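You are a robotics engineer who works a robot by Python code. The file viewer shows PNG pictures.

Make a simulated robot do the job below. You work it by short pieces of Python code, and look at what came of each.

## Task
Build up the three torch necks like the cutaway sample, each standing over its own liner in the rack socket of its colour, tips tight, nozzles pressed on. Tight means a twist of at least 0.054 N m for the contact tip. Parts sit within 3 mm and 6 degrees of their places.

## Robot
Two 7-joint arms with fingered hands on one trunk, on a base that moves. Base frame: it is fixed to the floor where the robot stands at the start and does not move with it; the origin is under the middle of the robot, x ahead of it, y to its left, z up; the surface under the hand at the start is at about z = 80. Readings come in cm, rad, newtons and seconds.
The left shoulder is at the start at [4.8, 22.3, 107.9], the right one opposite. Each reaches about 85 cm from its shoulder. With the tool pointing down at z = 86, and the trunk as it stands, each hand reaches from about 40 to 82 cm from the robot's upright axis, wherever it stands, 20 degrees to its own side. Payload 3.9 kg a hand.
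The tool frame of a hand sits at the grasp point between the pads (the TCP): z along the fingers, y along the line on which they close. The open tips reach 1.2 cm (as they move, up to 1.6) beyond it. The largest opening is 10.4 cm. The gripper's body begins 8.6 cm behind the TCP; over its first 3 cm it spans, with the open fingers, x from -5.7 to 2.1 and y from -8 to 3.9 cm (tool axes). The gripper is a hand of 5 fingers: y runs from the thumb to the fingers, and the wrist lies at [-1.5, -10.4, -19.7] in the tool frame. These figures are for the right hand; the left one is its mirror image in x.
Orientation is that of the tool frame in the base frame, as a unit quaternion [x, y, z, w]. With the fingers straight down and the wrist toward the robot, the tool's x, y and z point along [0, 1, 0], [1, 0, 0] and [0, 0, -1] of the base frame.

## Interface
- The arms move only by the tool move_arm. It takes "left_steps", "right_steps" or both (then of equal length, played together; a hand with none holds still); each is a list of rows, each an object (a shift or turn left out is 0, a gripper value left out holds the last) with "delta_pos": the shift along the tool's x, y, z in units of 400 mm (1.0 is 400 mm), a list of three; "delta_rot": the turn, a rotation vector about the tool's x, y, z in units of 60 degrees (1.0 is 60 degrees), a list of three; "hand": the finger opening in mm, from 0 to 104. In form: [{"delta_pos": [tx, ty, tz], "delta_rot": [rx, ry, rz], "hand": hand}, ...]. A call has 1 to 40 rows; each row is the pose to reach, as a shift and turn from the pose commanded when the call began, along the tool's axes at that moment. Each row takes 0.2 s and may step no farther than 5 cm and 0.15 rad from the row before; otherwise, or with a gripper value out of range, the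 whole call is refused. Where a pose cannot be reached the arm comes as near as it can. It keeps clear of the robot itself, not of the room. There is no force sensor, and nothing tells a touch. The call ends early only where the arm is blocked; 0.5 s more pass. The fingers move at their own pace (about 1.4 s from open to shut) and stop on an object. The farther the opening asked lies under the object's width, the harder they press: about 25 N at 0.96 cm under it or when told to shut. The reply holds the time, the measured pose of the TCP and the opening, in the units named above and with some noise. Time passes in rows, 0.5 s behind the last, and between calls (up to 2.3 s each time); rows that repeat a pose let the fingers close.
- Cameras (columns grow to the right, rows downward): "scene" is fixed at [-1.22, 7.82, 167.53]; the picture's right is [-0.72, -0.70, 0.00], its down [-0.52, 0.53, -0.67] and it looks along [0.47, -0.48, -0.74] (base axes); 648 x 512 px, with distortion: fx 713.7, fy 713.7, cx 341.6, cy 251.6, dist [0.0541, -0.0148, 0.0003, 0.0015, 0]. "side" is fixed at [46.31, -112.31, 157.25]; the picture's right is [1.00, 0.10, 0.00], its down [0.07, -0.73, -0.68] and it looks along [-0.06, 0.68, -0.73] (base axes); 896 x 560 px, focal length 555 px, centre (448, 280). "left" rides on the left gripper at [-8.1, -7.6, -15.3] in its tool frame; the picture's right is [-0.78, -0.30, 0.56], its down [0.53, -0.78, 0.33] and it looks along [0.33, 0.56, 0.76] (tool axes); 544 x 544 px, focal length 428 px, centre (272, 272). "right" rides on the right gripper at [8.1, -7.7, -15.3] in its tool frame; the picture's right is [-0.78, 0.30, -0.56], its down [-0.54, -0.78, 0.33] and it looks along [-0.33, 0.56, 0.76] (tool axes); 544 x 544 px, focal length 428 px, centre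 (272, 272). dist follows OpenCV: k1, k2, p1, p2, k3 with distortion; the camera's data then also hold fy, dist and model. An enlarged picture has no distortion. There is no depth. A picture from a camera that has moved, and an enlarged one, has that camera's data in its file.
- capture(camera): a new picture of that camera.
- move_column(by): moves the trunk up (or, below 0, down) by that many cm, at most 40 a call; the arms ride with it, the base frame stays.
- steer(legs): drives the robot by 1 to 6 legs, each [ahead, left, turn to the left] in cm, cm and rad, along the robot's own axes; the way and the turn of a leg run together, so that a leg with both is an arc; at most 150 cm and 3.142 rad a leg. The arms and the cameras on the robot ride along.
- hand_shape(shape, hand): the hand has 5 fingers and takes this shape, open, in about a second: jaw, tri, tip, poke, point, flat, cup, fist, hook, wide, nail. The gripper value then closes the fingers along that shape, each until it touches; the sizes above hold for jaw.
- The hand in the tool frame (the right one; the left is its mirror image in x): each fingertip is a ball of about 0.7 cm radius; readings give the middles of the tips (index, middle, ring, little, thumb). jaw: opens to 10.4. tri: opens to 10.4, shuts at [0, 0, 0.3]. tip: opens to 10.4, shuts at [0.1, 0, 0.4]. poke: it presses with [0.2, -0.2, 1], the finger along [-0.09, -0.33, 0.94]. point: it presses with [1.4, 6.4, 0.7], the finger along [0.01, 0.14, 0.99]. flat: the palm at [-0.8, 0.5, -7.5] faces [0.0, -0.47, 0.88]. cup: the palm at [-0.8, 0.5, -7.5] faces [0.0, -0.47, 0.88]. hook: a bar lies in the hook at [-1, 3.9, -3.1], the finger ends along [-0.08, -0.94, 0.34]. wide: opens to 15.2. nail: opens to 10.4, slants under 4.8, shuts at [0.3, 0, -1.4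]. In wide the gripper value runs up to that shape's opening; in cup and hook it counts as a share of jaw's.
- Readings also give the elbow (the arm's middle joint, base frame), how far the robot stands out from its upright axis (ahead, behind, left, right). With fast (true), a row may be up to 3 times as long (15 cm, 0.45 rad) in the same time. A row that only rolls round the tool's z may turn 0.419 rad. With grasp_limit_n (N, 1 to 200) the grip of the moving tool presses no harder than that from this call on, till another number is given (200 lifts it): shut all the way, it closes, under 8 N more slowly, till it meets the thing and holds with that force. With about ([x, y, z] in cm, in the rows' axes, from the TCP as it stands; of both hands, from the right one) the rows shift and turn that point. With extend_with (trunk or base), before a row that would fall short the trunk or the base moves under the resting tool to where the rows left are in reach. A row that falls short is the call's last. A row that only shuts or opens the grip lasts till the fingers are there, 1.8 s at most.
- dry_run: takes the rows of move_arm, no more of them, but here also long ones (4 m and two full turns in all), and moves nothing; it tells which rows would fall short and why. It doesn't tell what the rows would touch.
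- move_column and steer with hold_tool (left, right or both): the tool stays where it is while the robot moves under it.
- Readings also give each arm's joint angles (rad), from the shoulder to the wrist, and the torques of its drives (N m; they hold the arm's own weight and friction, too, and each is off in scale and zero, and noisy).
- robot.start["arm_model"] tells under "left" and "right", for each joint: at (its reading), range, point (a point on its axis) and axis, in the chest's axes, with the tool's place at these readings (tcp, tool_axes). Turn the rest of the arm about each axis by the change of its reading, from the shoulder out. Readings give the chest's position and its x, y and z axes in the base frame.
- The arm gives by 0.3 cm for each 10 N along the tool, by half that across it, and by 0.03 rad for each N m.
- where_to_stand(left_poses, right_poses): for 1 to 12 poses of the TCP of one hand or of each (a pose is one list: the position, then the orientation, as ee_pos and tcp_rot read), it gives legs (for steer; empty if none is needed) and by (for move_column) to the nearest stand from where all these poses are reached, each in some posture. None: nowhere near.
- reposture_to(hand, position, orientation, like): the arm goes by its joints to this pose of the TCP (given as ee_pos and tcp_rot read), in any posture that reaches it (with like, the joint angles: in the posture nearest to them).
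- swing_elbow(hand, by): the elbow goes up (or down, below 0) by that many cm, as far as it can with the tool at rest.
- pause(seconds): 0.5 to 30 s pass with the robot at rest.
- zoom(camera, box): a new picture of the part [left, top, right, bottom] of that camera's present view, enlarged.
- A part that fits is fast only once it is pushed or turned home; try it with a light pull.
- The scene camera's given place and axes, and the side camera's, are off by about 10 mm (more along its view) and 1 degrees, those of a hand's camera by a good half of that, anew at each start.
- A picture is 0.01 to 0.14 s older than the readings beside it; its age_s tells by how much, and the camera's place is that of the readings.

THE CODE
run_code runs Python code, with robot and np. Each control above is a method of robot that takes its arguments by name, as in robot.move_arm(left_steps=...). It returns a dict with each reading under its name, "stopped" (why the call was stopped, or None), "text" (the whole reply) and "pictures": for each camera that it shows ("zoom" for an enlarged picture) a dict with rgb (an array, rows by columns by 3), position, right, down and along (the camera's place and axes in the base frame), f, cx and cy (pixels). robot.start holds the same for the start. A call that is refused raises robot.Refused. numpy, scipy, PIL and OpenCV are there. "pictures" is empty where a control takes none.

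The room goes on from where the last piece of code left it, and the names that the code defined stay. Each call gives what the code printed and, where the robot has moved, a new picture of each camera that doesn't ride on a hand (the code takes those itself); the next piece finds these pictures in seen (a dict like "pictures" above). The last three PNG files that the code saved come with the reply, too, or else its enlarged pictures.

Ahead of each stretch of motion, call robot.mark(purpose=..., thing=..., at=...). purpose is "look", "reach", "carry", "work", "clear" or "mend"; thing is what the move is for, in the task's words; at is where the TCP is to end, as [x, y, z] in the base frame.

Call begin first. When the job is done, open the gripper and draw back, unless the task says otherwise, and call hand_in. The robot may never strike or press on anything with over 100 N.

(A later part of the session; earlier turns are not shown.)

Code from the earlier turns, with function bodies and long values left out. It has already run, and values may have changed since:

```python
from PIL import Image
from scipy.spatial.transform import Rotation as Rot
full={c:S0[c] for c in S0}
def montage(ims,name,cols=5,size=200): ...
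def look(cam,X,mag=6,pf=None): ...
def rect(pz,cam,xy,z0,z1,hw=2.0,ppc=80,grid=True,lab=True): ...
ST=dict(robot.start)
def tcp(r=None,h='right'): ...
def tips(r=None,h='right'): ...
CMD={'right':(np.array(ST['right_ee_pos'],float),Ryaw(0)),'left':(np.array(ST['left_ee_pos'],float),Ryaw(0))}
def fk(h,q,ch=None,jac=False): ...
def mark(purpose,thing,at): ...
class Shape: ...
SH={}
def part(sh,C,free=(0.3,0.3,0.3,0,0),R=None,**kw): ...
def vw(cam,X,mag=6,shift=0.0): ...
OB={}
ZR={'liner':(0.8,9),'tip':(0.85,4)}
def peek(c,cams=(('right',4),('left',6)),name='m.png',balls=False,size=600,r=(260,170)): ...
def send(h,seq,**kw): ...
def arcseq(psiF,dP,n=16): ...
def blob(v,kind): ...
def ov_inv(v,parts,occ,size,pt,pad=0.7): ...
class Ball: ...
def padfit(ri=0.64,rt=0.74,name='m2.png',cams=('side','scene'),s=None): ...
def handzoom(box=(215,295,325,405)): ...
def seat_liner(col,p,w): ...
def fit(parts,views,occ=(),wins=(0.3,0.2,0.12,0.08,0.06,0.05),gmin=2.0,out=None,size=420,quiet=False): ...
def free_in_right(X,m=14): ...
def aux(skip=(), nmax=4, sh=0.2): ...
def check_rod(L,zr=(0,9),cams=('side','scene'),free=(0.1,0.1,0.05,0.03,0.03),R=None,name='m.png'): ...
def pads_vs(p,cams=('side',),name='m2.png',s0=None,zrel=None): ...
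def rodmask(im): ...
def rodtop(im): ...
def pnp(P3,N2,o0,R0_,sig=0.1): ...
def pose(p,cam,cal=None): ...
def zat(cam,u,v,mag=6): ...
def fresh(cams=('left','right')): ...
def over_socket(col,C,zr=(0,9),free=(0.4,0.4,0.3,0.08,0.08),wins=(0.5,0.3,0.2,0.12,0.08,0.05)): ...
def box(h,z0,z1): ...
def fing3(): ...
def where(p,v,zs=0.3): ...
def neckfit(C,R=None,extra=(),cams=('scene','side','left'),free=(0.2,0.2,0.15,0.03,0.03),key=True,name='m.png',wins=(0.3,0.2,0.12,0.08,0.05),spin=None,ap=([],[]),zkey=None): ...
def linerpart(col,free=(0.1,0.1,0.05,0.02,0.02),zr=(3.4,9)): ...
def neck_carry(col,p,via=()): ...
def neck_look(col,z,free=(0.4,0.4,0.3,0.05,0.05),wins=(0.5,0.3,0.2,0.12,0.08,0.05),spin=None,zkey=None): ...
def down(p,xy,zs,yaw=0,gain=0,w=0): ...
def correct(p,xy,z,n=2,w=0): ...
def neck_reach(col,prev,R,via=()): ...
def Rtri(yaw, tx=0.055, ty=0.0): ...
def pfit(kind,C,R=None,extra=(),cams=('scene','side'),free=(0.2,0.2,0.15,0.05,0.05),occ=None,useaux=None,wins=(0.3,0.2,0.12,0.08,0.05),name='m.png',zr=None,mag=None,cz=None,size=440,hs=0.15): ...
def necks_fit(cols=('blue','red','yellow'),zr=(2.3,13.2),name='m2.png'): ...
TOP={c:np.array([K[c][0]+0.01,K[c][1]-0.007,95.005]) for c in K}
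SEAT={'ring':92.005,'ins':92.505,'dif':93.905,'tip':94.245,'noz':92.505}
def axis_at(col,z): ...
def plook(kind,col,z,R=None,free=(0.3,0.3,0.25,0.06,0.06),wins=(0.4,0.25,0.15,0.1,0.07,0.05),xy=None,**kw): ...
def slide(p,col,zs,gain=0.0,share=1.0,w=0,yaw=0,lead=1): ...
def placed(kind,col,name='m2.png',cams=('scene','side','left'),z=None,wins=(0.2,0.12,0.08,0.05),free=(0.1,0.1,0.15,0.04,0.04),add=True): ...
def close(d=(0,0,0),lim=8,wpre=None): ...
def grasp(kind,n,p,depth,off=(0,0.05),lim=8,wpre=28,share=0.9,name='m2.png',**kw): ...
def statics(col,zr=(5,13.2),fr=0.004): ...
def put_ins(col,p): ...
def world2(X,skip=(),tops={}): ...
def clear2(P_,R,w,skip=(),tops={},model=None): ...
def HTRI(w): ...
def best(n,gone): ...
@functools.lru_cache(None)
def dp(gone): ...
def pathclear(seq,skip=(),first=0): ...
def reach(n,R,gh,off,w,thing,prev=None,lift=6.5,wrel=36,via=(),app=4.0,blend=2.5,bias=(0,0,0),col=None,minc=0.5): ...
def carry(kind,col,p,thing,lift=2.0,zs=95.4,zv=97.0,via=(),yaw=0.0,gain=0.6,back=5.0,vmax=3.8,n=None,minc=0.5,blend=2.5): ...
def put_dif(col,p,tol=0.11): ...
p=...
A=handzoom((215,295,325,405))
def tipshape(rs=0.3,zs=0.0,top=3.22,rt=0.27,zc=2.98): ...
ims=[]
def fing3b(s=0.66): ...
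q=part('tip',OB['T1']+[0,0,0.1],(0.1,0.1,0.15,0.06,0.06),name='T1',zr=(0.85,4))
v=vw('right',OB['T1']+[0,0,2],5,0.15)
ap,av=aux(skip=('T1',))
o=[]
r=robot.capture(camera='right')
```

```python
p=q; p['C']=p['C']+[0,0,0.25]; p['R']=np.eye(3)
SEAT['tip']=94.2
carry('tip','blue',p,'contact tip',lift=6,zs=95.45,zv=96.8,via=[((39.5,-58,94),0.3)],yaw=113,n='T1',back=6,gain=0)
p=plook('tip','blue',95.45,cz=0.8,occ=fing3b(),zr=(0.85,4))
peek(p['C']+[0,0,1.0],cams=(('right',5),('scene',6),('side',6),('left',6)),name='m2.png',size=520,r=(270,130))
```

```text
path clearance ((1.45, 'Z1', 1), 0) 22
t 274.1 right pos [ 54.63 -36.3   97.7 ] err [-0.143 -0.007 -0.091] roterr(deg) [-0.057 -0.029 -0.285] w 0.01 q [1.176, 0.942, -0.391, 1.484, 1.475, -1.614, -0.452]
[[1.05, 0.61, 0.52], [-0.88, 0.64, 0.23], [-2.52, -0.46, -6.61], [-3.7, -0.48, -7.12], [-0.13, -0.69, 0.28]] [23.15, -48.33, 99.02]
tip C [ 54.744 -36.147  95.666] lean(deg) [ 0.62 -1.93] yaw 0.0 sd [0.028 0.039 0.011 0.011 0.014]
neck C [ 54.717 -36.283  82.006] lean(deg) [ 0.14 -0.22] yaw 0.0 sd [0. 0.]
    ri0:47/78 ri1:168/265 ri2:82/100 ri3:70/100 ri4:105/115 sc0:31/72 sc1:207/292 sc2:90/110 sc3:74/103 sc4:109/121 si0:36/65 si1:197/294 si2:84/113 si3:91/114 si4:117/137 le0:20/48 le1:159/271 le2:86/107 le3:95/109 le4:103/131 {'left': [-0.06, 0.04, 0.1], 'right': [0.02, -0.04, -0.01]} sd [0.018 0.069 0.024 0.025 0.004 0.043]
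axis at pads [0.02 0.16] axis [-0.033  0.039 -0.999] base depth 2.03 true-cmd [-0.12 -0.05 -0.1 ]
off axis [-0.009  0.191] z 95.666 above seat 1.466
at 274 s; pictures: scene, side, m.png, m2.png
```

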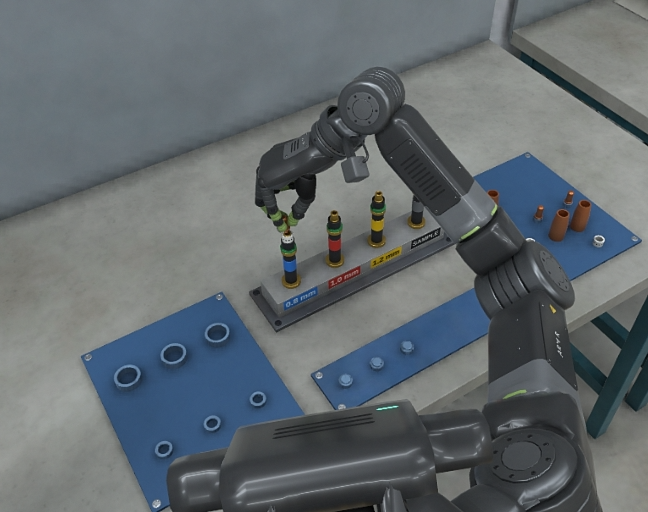

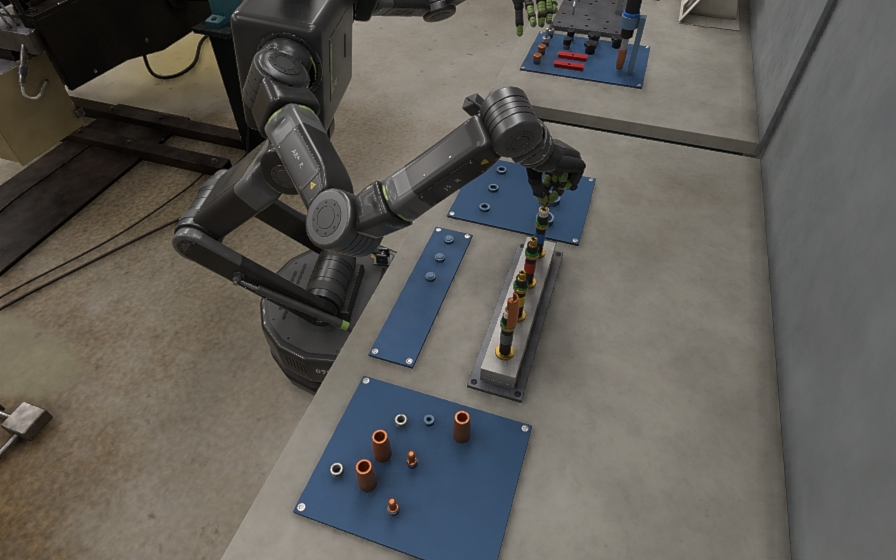

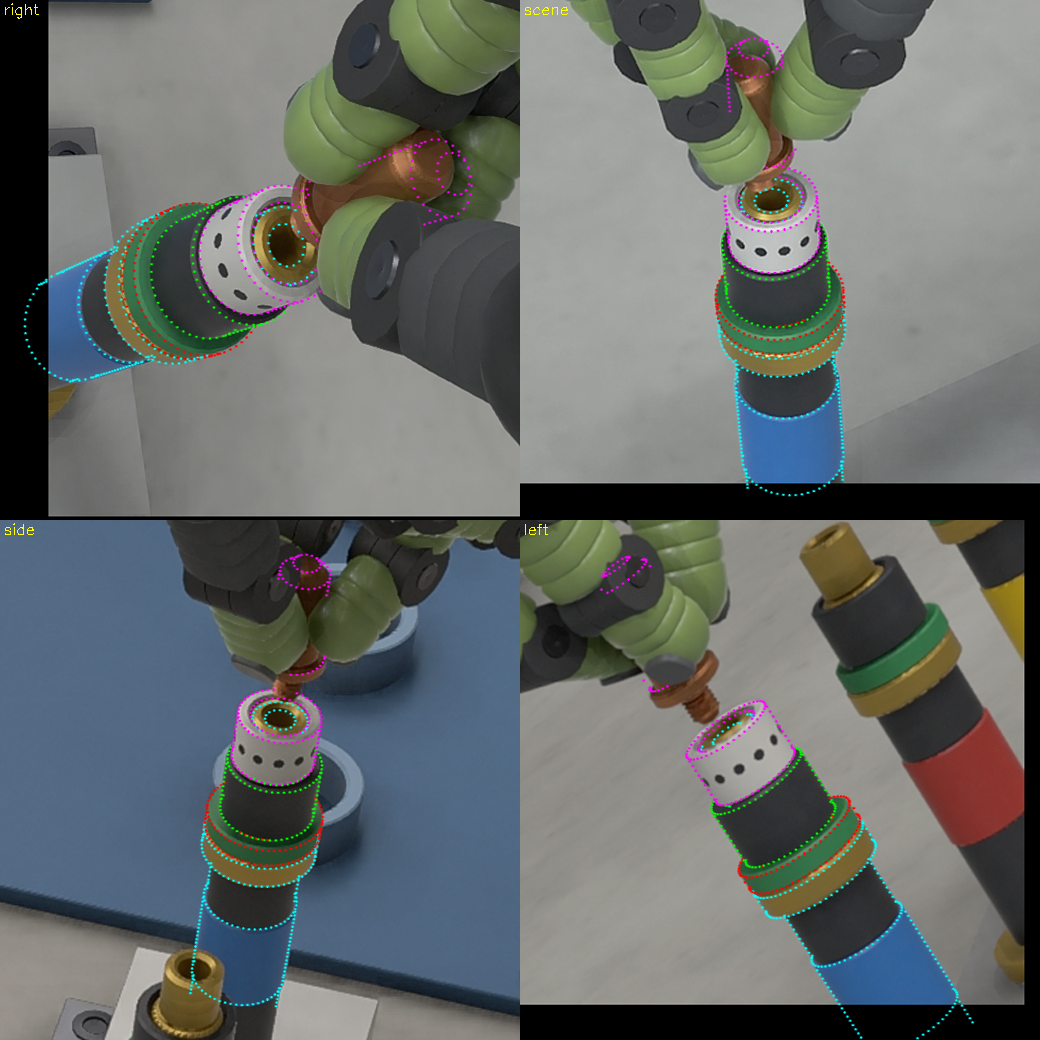

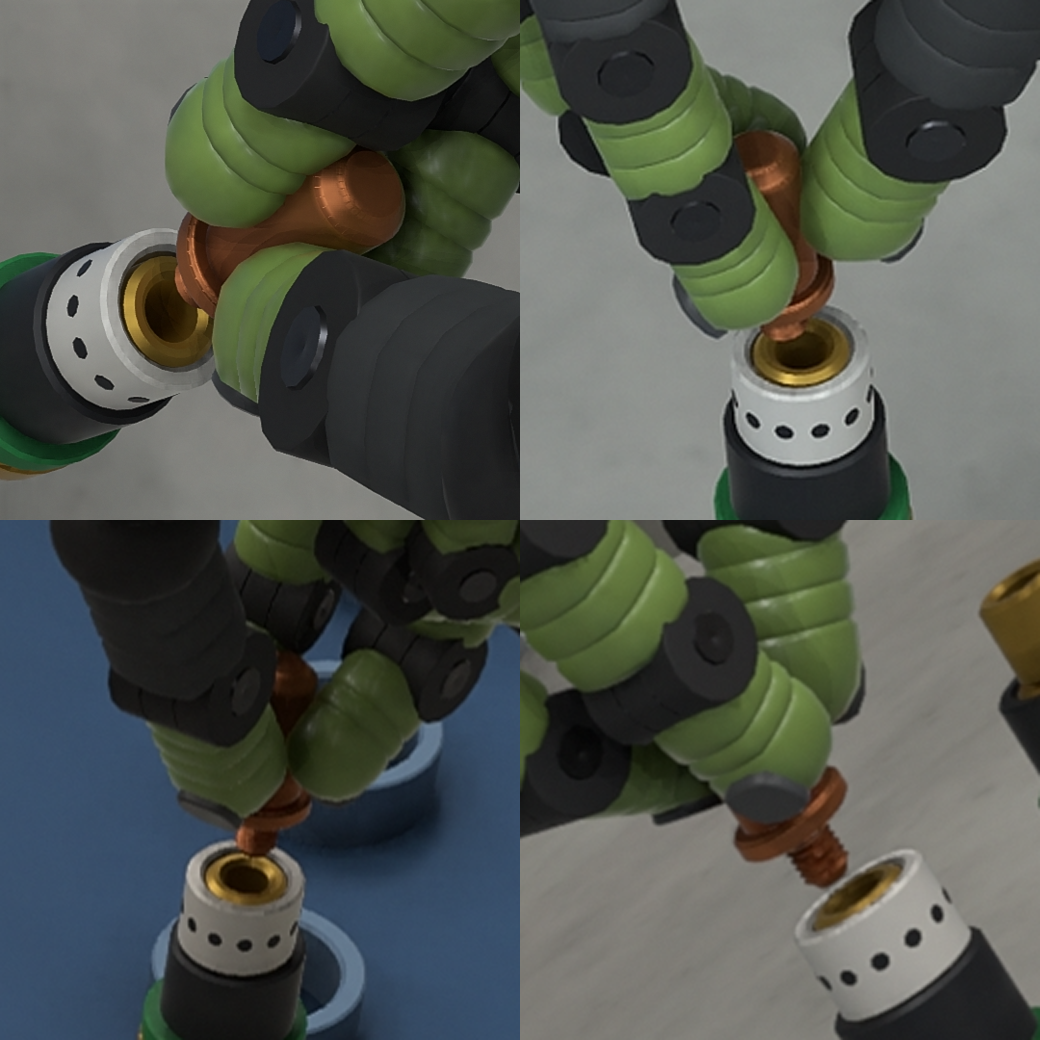

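```python
SH['tip']=tipshape(rs=0.29,zs=0.1)
p=plook('tip','blue',95.35,cz=0.8,occ=fing3b(),xy=axis_at('blue',95.4)[:2]+[0.05,0.1],wins=(0.2,0.15,0.1,0.07,0.05),mag=4)
ims=[rect(look(cm,p['C']+[0,0,0.6],6),cm,p['C'][:2],94.2,97.2,hw=1.5,ppc=150) for cm in ('left','scene','side')]
Image.fromarray(np.hstack(ims)).save('m2.png'); print(ST["right joints allow a turn about the tool's z of"])
```

```text
tip C [ 54.817 -36.187  95.411] lean(deg) [-0.27  2.03] yaw 0.0 sd [0.011 0.019 0.01  0.006 0.007]
neck C [ 54.717 -36.283  82.006] lean(deg) [ 0.14 -0.19] yaw 0.0 sd [0. 0.]
    ri0:52/77 ri1:123/264 ri2:91/100 ri3:74/100 ri4:103/112 sc0:34/80 sc1:228/292 sc2:82/110 sc3:70/102 sc4:102/120 si0:44/88 si1:189/294 si2:87/113 si3:86/114 si4:116/135 le0:34/86 le1:167/271 le2:85/107 le3:94/109 le4:106/131 {'left': [-0.06, 0.05, 0.09], 'right': [0.05, -0.04, -0.05]} sd [0.018 0.07  0.025 0.027 0.004 0.045]
axis at pads [0.07 0.23] axis [ 0.028  0.076 -0.997] base depth 2.25 true-cmd [-0.1  -0.05 -0.14]
off axis [0.064 0.149] z 95.411 above seat 1.211
[3.491, -1.222]
at 274 s; pictures: m.png, m2.png
```

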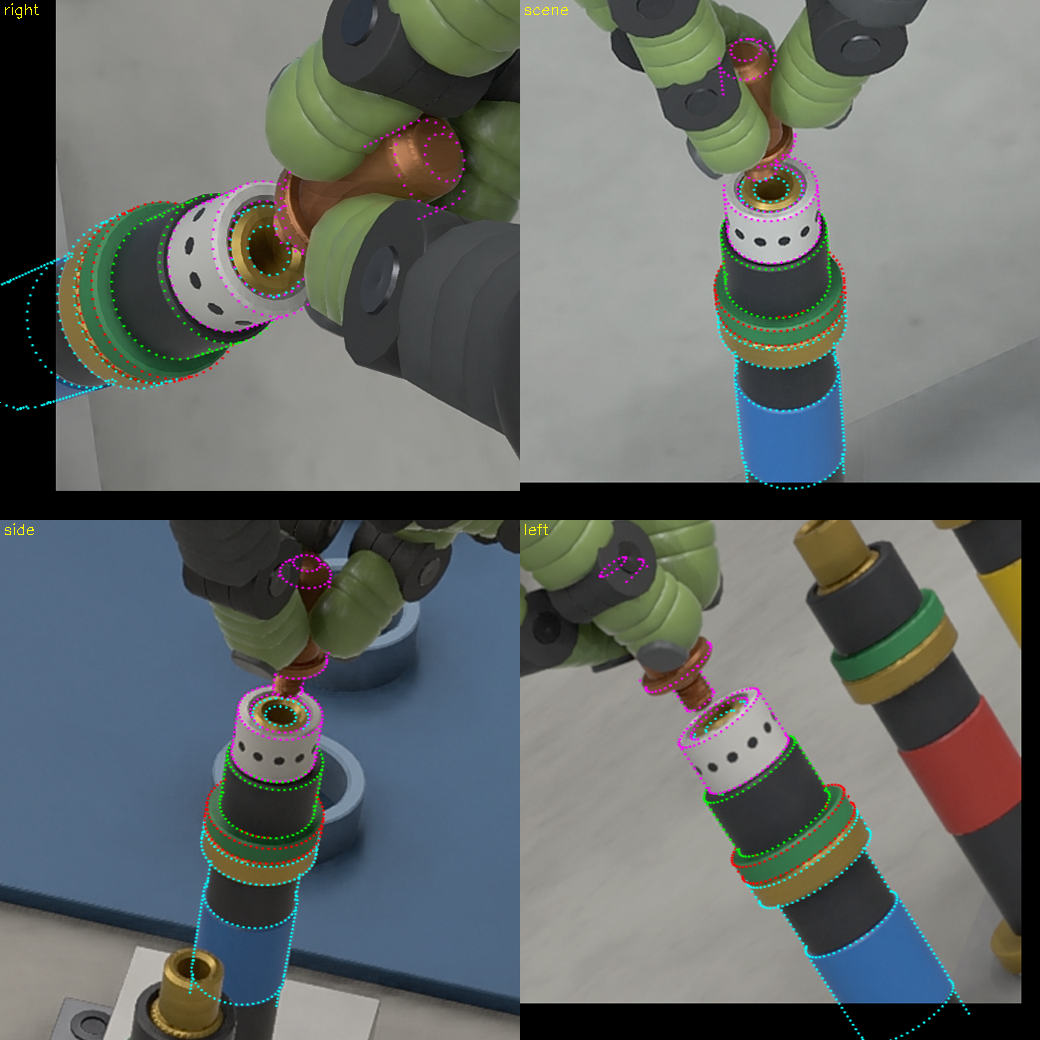

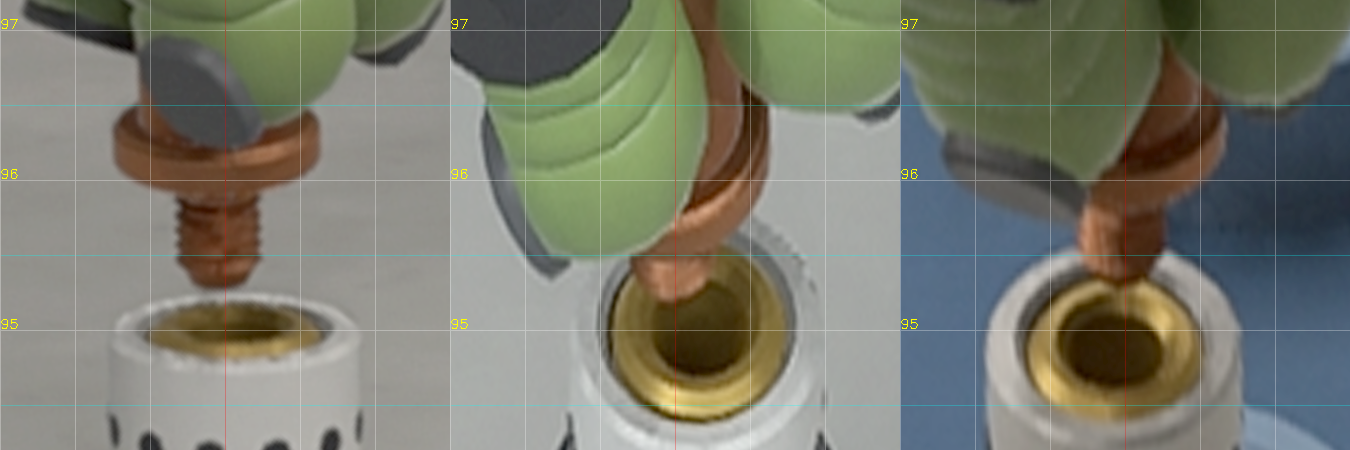

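```python
SH['tip']=Shape([(0,0.12,0,0),(0.19,0.12,1,1),(0.28,0.24,0,1),(0.28,0.9,0,0),(0.65,0.9,0,0),(0.69,0.94,1,1),(0.69,1.15,0,0),(0.65,1.19,0,0),(0.5,1.19,0,1),(0.5,2.98,1,1),(0.27,3.22,1,0),(0,3.22,0,0)])
def tlook(col,z,xy=None,R=None,name='m.png',**kw):
    zr=(max(0.0,95.07-z),4) if z<95.0 else None
    return plook('tip',col,z,cz=1.0,occ=fing3b(),xy=xy,R=R,wins=kw.pop('wins',(0.2,0.15,0.1,0.07,0.05)),mag=4,zr=zr,name=name,**kw)
p=tlook('blue',95.38,xy=p['C'][:2])
slide(p,'blue',[95.25,95.1,95.02],share=0.85,lead=2,gain=0.5)
p=tlook('blue',95.02)
ims=[rect(look(cm,p['C']+[0,0,0.6],6),cm,axis_at('blue',95)[:2],94.2,97.2,hw=1.5,ppc=150) for cm in ('left','scene','side')]
Image.fromarray(np.hstack(ims)).save('m2.png')
```

```text
tip C [ 54.789 -36.141  95.311] lean(deg) [1.34 1.3 ] yaw -0.0 sd [0.011 0.023 0.009 0.006 0.009]
neck C [ 54.717 -36.283  82.006] lean(deg) [ 0.15 -0.22] yaw 0.0 sd [0. 0.]
    ri0:41/69 ri1:110/263 ri2:90/100 ri3:79/100 ri4:103/112 sc0:49/71 sc1:212/291 sc2:80/110 sc3:66/102 sc4:102/120 si0:37/79 si1:195/294 si2:87/113 si3:91/114 si4:120/136 le0:50/73 le1:163/271 le2:88/107 le3:94/109 le4:103/131 {'left': [-0.06, 0.07, 0.11], 'right': [0.06, -0.05, -0.06]} sd [0.018 0.071 0.025 0.028 0.004 0.046]
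axis at pads [0.08 0.26] axis [-0.001  0.087 -0.996] base depth 2.33 true-cmd [-0.08 -0.05 -0.15]
off axis [0.037 0.195] z 95.311 above seat 1.111
t 275.0 right pos [ 54.53 -36.49  97.53] err [-0.181 -0.004  0.032] roterr(deg) [-0.046  0.124 -0.326] w 0.01 q [1.162, 0.948, -0.38, 1.484, 1.482, -1.6, -0.463]
tip C [ 54.837 -36.294  95.16 ] lean(deg) [ 0.25 -0.42] yaw 0.0 sd [0.012 0.023 0.01  0.007 0.009]
neck C [ 54.717 -36.283  82.006] lean(deg) [ 0.13 -0.23] yaw 0.0 sd [0. 0.]
    ri0:42/66 ri1:131/258 ri2:95/101 ri3:75/100 ri4:97/106 sc0:41/63 sc1:219/287 sc2:87/110 sc3:70/103 sc4:99/116 si0:34/74 si1:198/290 si2:87/113 si3:90/114 si4:108/129 le0:47/74 le1:176/271 le2:89/107 le3:96/109 le4:106/131 {'left': [-0.06, 0.05, 0.11], 'right': [-0.03, -0.03, 0.03]} sd [0.018 0.07  0.024 0.028 0.005 0.047]
axis at pads [-0.1   0.37] axis [-0.008  0.067 -0.998] base depth 2.43 true-cmd [-0.21 -0.03  0.07]
off axis [0.085 0.041] z 95.16 above seat 0.96
at 275 s; pictures: scene, side, m.png, m2.png
```

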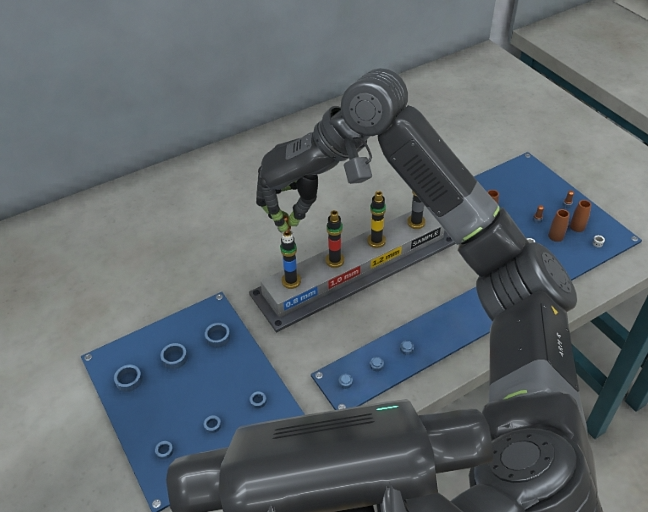

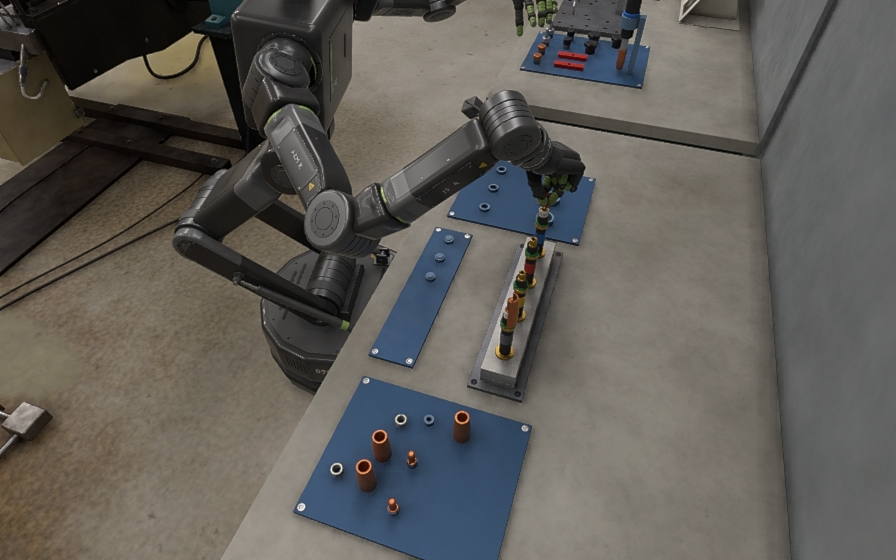

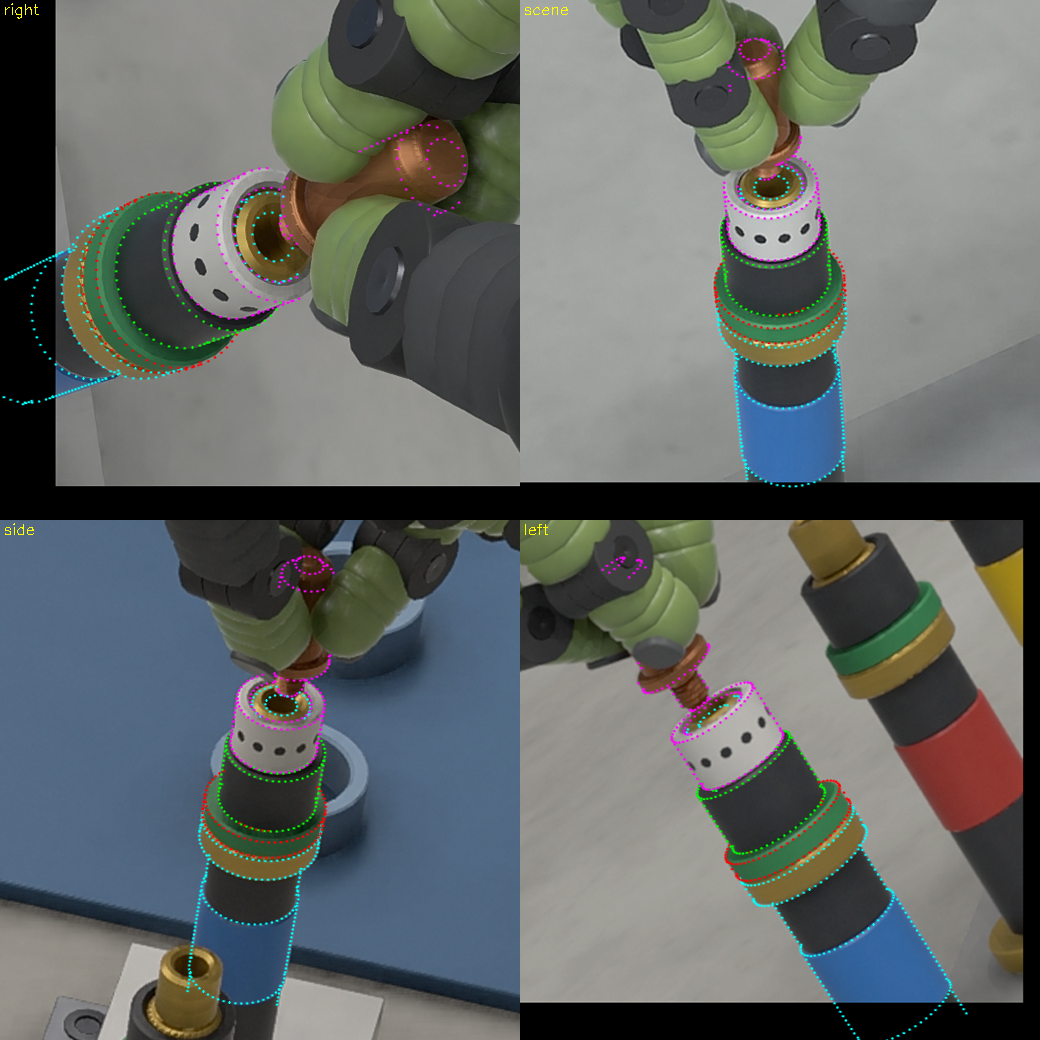

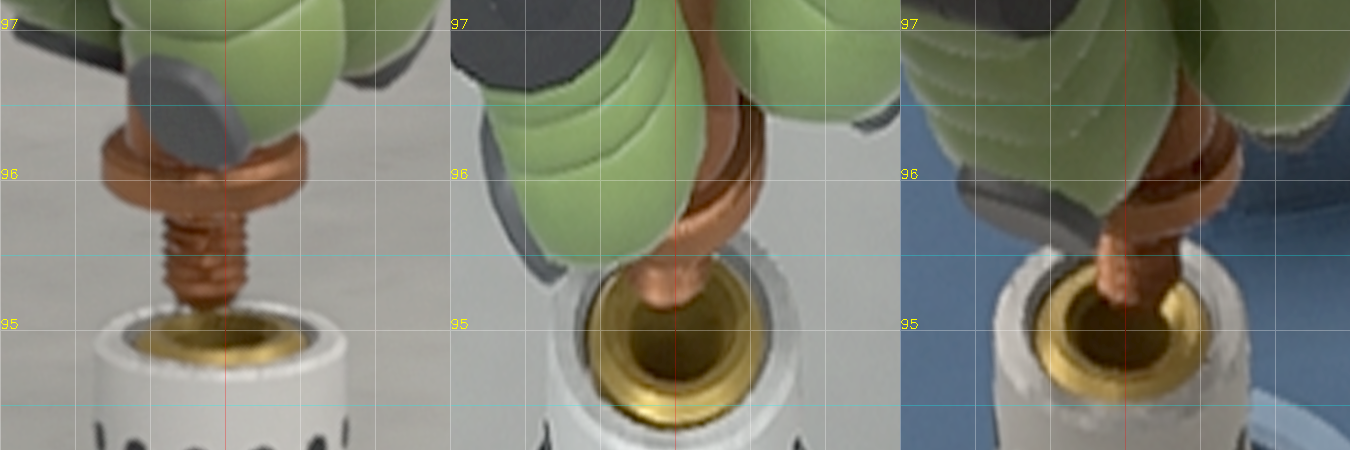

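```python
def trect(col,name='m2.png',cams=('left','scene','side')):
    ims=[rect(look(cm,axis_at(col,95.5),6),cm,axis_at(col,95)[:2],94.2,97.8,hw=1.5,ppc=150) for cm in cams]; Image.fromarray(np.hstack(ims)).save(name)
slide(p,'blue',[95.08,94.95,94.8,94.68,94.58],share=0.9)
p=tlook('blue',94.65); trect('blue'); print(ST['right_fingertips'])
```

```text
t 276.5 right pos [ 54.54 -36.45  96.88] err [-0.094  0.071 -0.037] roterr(deg) [-0.046  0.124 -0.326] w 0.01 q [1.14, 0.953, -0.375, 1.494, 1.484, -1.587, -0.464]
tip C [ 54.848 -36.478  94.709] lean(deg) [0.65 3.12] yaw -0.0 sd [0.028 0.055 0.013 0.012 0.02 ]
neck C [ 54.717 -36.283  82.006] lean(deg) [1.05 0.99] yaw -0.0 sd [0. 0.]
    ri0:18/36 ri1:27/225 ri2:31/101 ri3:25/99 ri4:30/74 sc0:14/27 sc1:217/270 sc2:47/110 sc3:58/102 sc4:61/103 si0:26/51 si1:102/263 si2:48/118 si3:36/117 si4:53/104 le0:15/29 le1:198/270 le2:42/109 le3:56/109 le4:56/121 {'left': [-0.03, 0.01, 0.03], 'right': [0.03, 0.12, 0.04]} sd [0.019 0.071 0.026 0.052 0.011 0.081]
axis at pads [-0.24  0.16] axis [ 0.031  0.115 -0.993] base depth 2.21 true-cmd [-0.06  0.19  0.  ]
off axis [ 0.098 -0.145] z 94.709 above seat 0.509
[[0.84, 0.03, 0.34], [-0.88, 0.49, 0.33], [-2.52, -0.46, -6.61], [-3.73, -0.56, -6.99], [-0.02, -0.21, 0.18]]
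at 277 s; pictures: scene, side, m.png, m2.png
```

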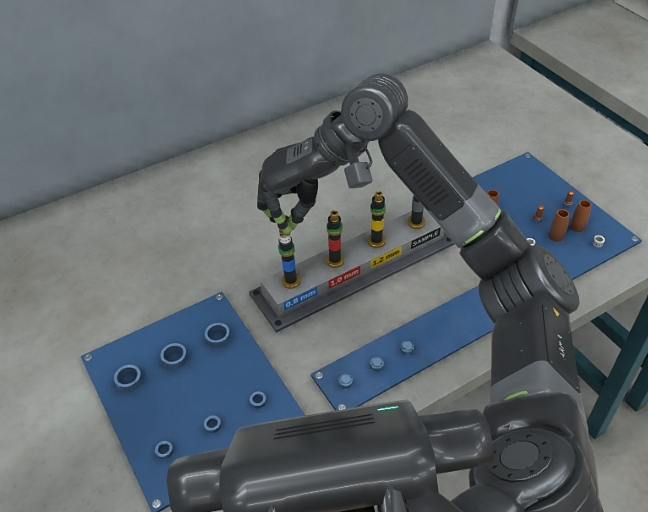

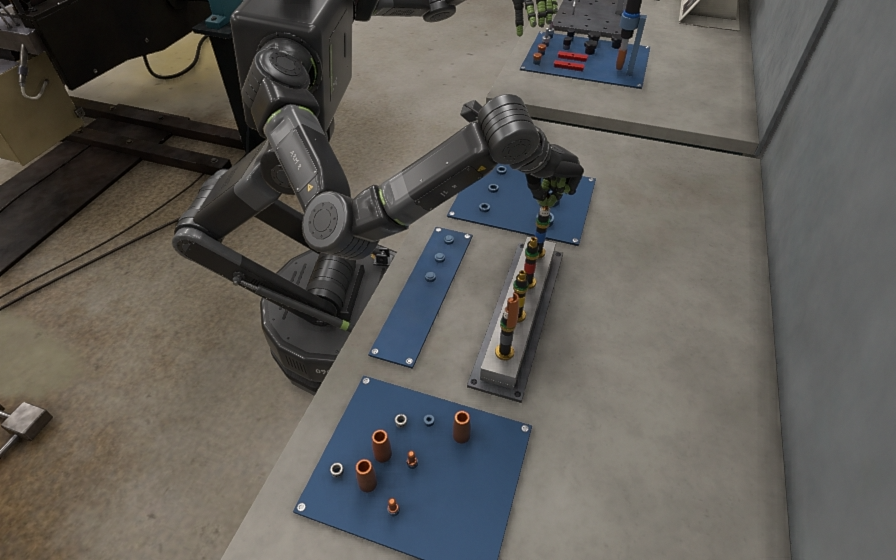

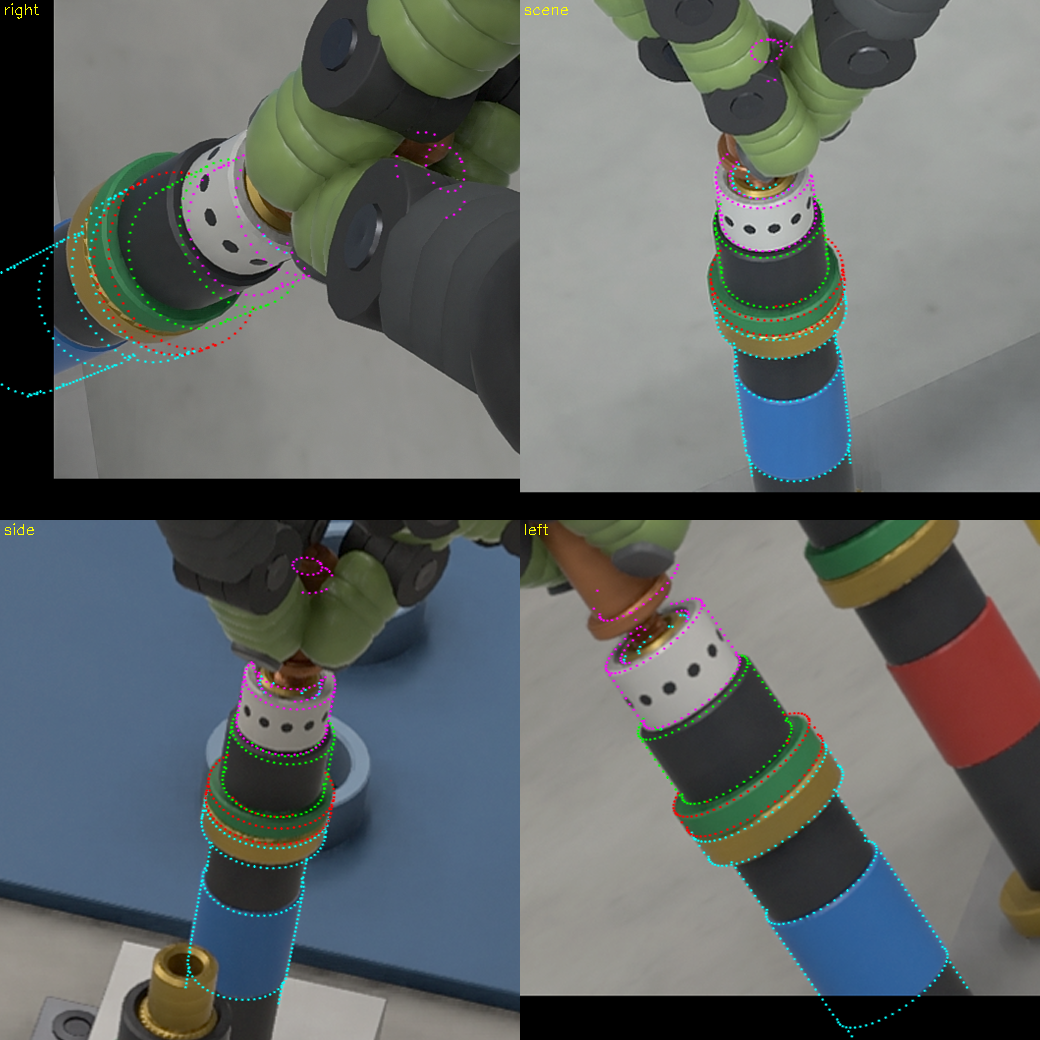

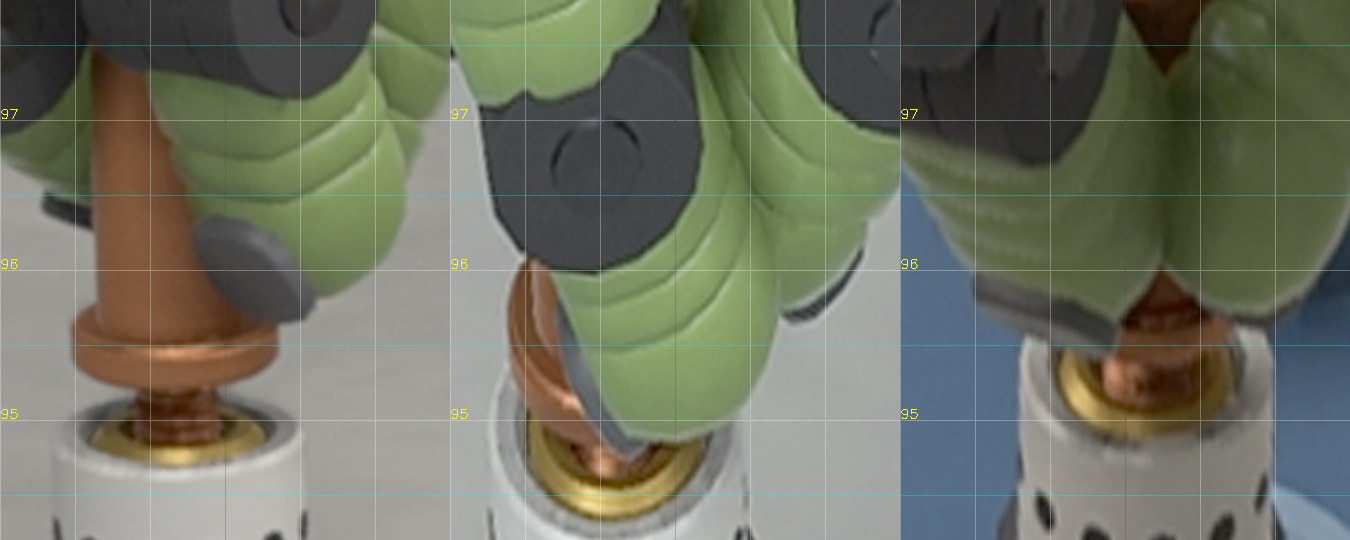

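```python
def tfit(col,z,dxy=(0,0),lean=(0,0),nlean=None,occ=None,wins=(0.3,0.2,0.15,0.1,0.07,0.05),name='m.png',fr=0.015,tf=(0.2,0.2,0.2,0.1,0.1),cams=('scene','side','left'),mag=4,tz=1.0):
    st=statics(col,fr=fr); st[0]['free'][:3]=(0.03,0.03,0.02) if fr>0.01 else 0
    if nlean is not None:
        dR=Rot.from_rotvec(np.radians([-nlean[1],nlean[0],0])).as_matrix(); st[0]['R']=dR@st[0]['R']
    C0,R0=st[0]['C'],st[0]['R']
    for q in st[1:]: q['C']=C0+R0@q['rel']; q['R']=R0
    a=C0+R0[:,2]*(z-C0[2])/R0[2,2]+[dxy[0],dxy[1],0]
    p=pfit('tip',a,R=Rot.from_rotvec(np.radians([-lean[1],lean[0],0])).as_matrix(),extra=st,cams=cams,free=tf,wins=wins,size=520,mag=mag,cz=tz,occ=fing3b() if occ is None else occ,zr=(max(0.0,95.07-z),4),name=name,hs=0.2)
    n=st[0]; p['neck']=n; top=n['C']+13*n['R'][:,2]; p['ntop']=top
    l=n['R'].T@(p['C']-n['C']); p['h']=l[2]+82.005; p['off']=p['C']-axis_at(col,p['C'][2])
    print('neck top pushed',(top-TOP[col]).round(3),'tip in neck',l[:2].round(3),'h',p['h'].round(3),'rel lean',np.degrees((n['R'].T@p['R'])[:2,2]).round(1)); return p
p=tfit('blue',94.65,lean=(2,4),nlean=(0.9,1.2))
t,R=tcp(); print(tips().round(2), R.T@(p['C']+2.0*p['R'][:,2]-t))
peek(p['C']+[0,0,1.3],cams=(('right',5),('scene',6),('side',6),('left',6)),name='m2.png',size=520,r=(270,130))
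```

```text
tip C [ 54.976 -36.03   94.646] lean(deg) [0.29 3.15] yaw 0.0 sd [0.022 0.029 0.01  0.012 0.013]
neck C [ 54.701 -36.338  82.047] lean(deg) [1.11 1.58] yaw -0.0 sd [0.01  0.011 0.004 0.001 0.001]
    ri0:4/20 ri1:123/225 ri2:63/100 ri3:55/100 ri4:72/75 sc0:19/34 sc1:225/265 sc2:63/111 sc3:55/102 sc4:82/98 si0:18/32 si1:207/276 si2:95/118 si3:45/117 si4:83/107 le0:38/40 le1:195/266 le2:63/108 le3:39/109 le4:103/121 {'left': [-0.04, 0.05, 0.08], 'right': [0.02, -0.09, 0.07]} sd [0.019 0.07  0.025 0.038 0.005 0.062]
axis at pads [0.15 0.73] axis [ 0.036  0.111 -0.993] base depth 2.34 true-cmd [-0.07 -0.02  0.03]
neck top pushed [0.192 0.358 0.034] tip in neck [ 0.031 -0.04 ] h 94.611 rel lean [-0.8  1.6]
[[ 53.99 -35.81  96.54]
 [ 55.52 -36.72  96.58]
 [ 55.66 -38.89 103.44]
 [ 56.43 -39.84 103.81]
 [ 54.41 -36.6   96.69]] [0.064 0.672 0.284]
at 277 s; pictures: m.png, m2.png
```

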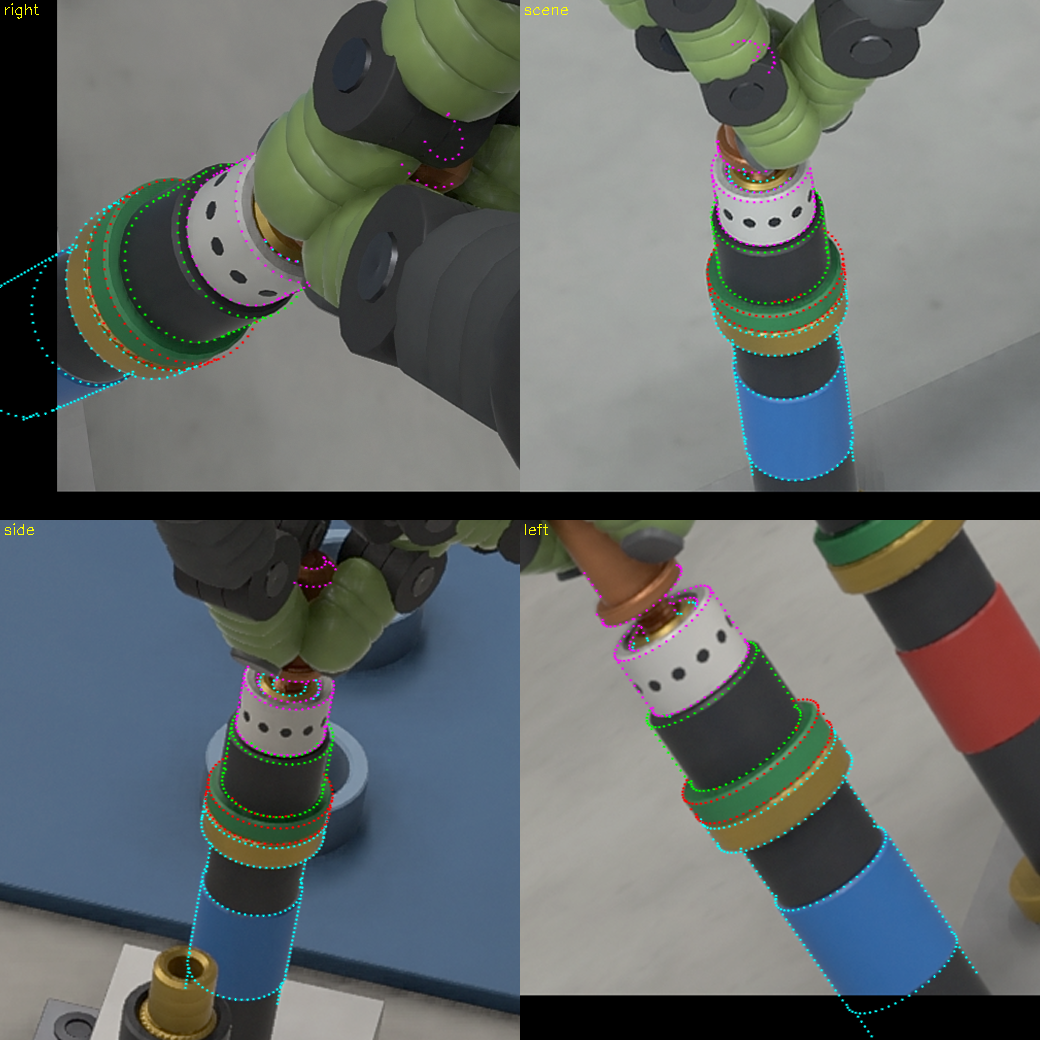

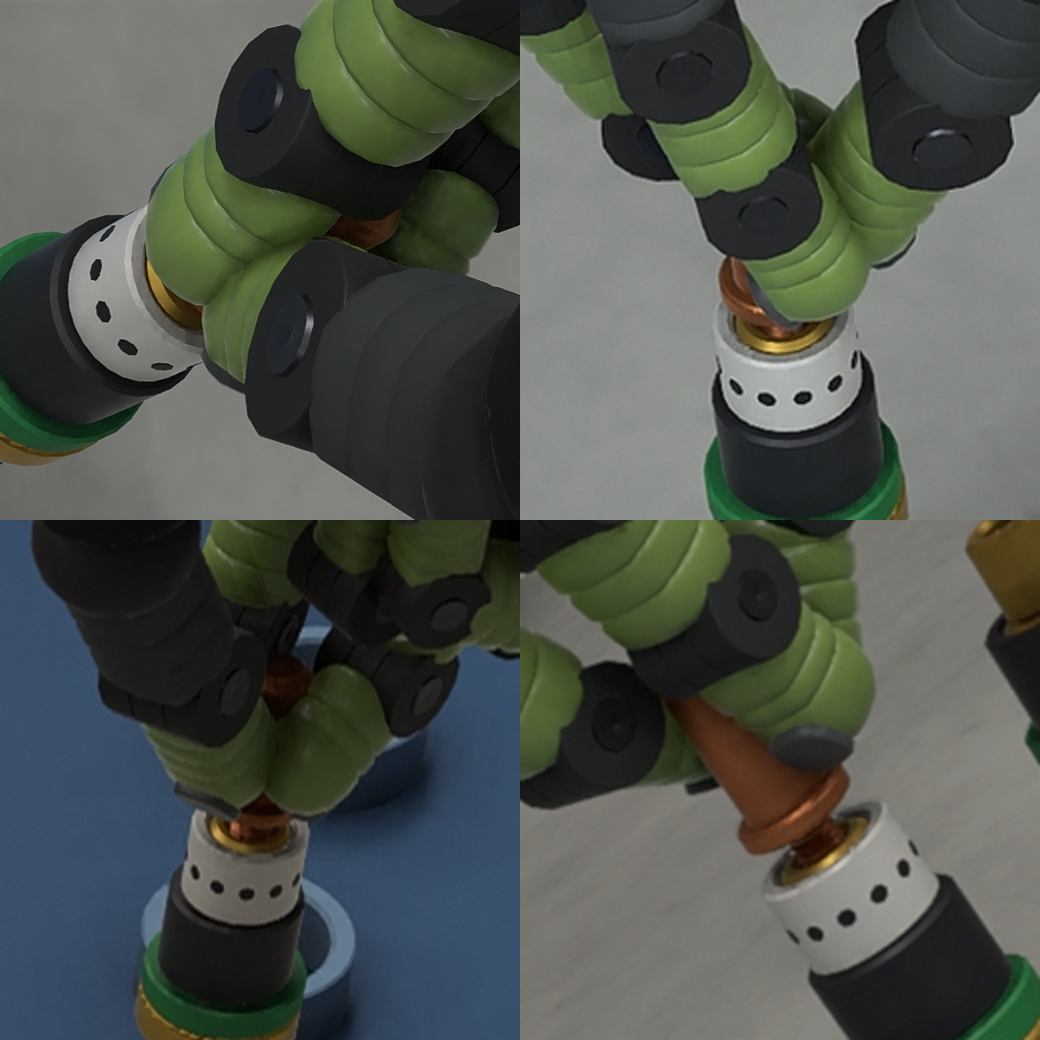

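```python
c,R=CMD['right']; mark('work','contact tip',c+[-0.2,-0.4,-0.4])
send('right',[(c+d,R,0) for d in np.array([[-0.1,-0.19,0],[-0.2,-0.38,-0.04],[-0.2,-0.38,-0.14],[-0.2,-0.38,-0.25]])]); fresh(); print(ST['right_fingertips'])
p=tfit('blue',94.5,lean=(0,1),nlean=(0.1,0.2)); trect('blue')
```

```text
t 277.9 right pos [ 54.3  -36.9   96.73] err [-0.134  0.001  0.063] roterr(deg) [-0.003  0.23  -0.323] w 0.01 q [1.127, 0.962, -0.37, 1.491, 1.489, -1.585, -0.476]
[[0.87, -0.22, 0.24], [-0.99, 0.19, 0.34], [-2.52, -0.46, -6.61], [-3.74, -0.48, -7.15], [-0.17, -0.06, 0.07]]
tip C [ 54.928 -36.065  94.555] lean(deg) [ 0.2 -5.1] yaw 0.0 sd [0.031 0.035 0.014 0.017 0.017]
neck C [ 54.716 -36.316  82.024] lean(deg) [0.79 0.73] yaw -0.0 sd [0.01  0.011 0.004 0.001 0.001]
    ri0:1/14 ri1:129/219 ri2:76/101 ri3:61/98 ri4:30/54 sc0:20/28 sc1:229/272 sc2:57/110 sc3:59/102 sc4:87/96 si0:11/24 si1:179/255 si2:89/119 si3:45/117 si4:53/81 le0:34/52 le1:194/265 le2:72/109 le3:48/109 le4:97/120 {'left': [-0.03, 0.06, 0.09], 'right': [0.02, -0.16, -0.01]} sd [0.019 0.071 0.025 0.039 0.005 0.065]
axis at pads [0.15 1.  ] axis [-0.063  0.008 -0.998] base depth 2.24 true-cmd [-0.12 -0.16  0.05]
neck top pushed [0.133 0.187 0.016] tip in neck [0.04  0.091] h 94.54 rel lean [-0.6 -5.8]
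at 278 s; pictures: scene, side, m.png, m2.png
```

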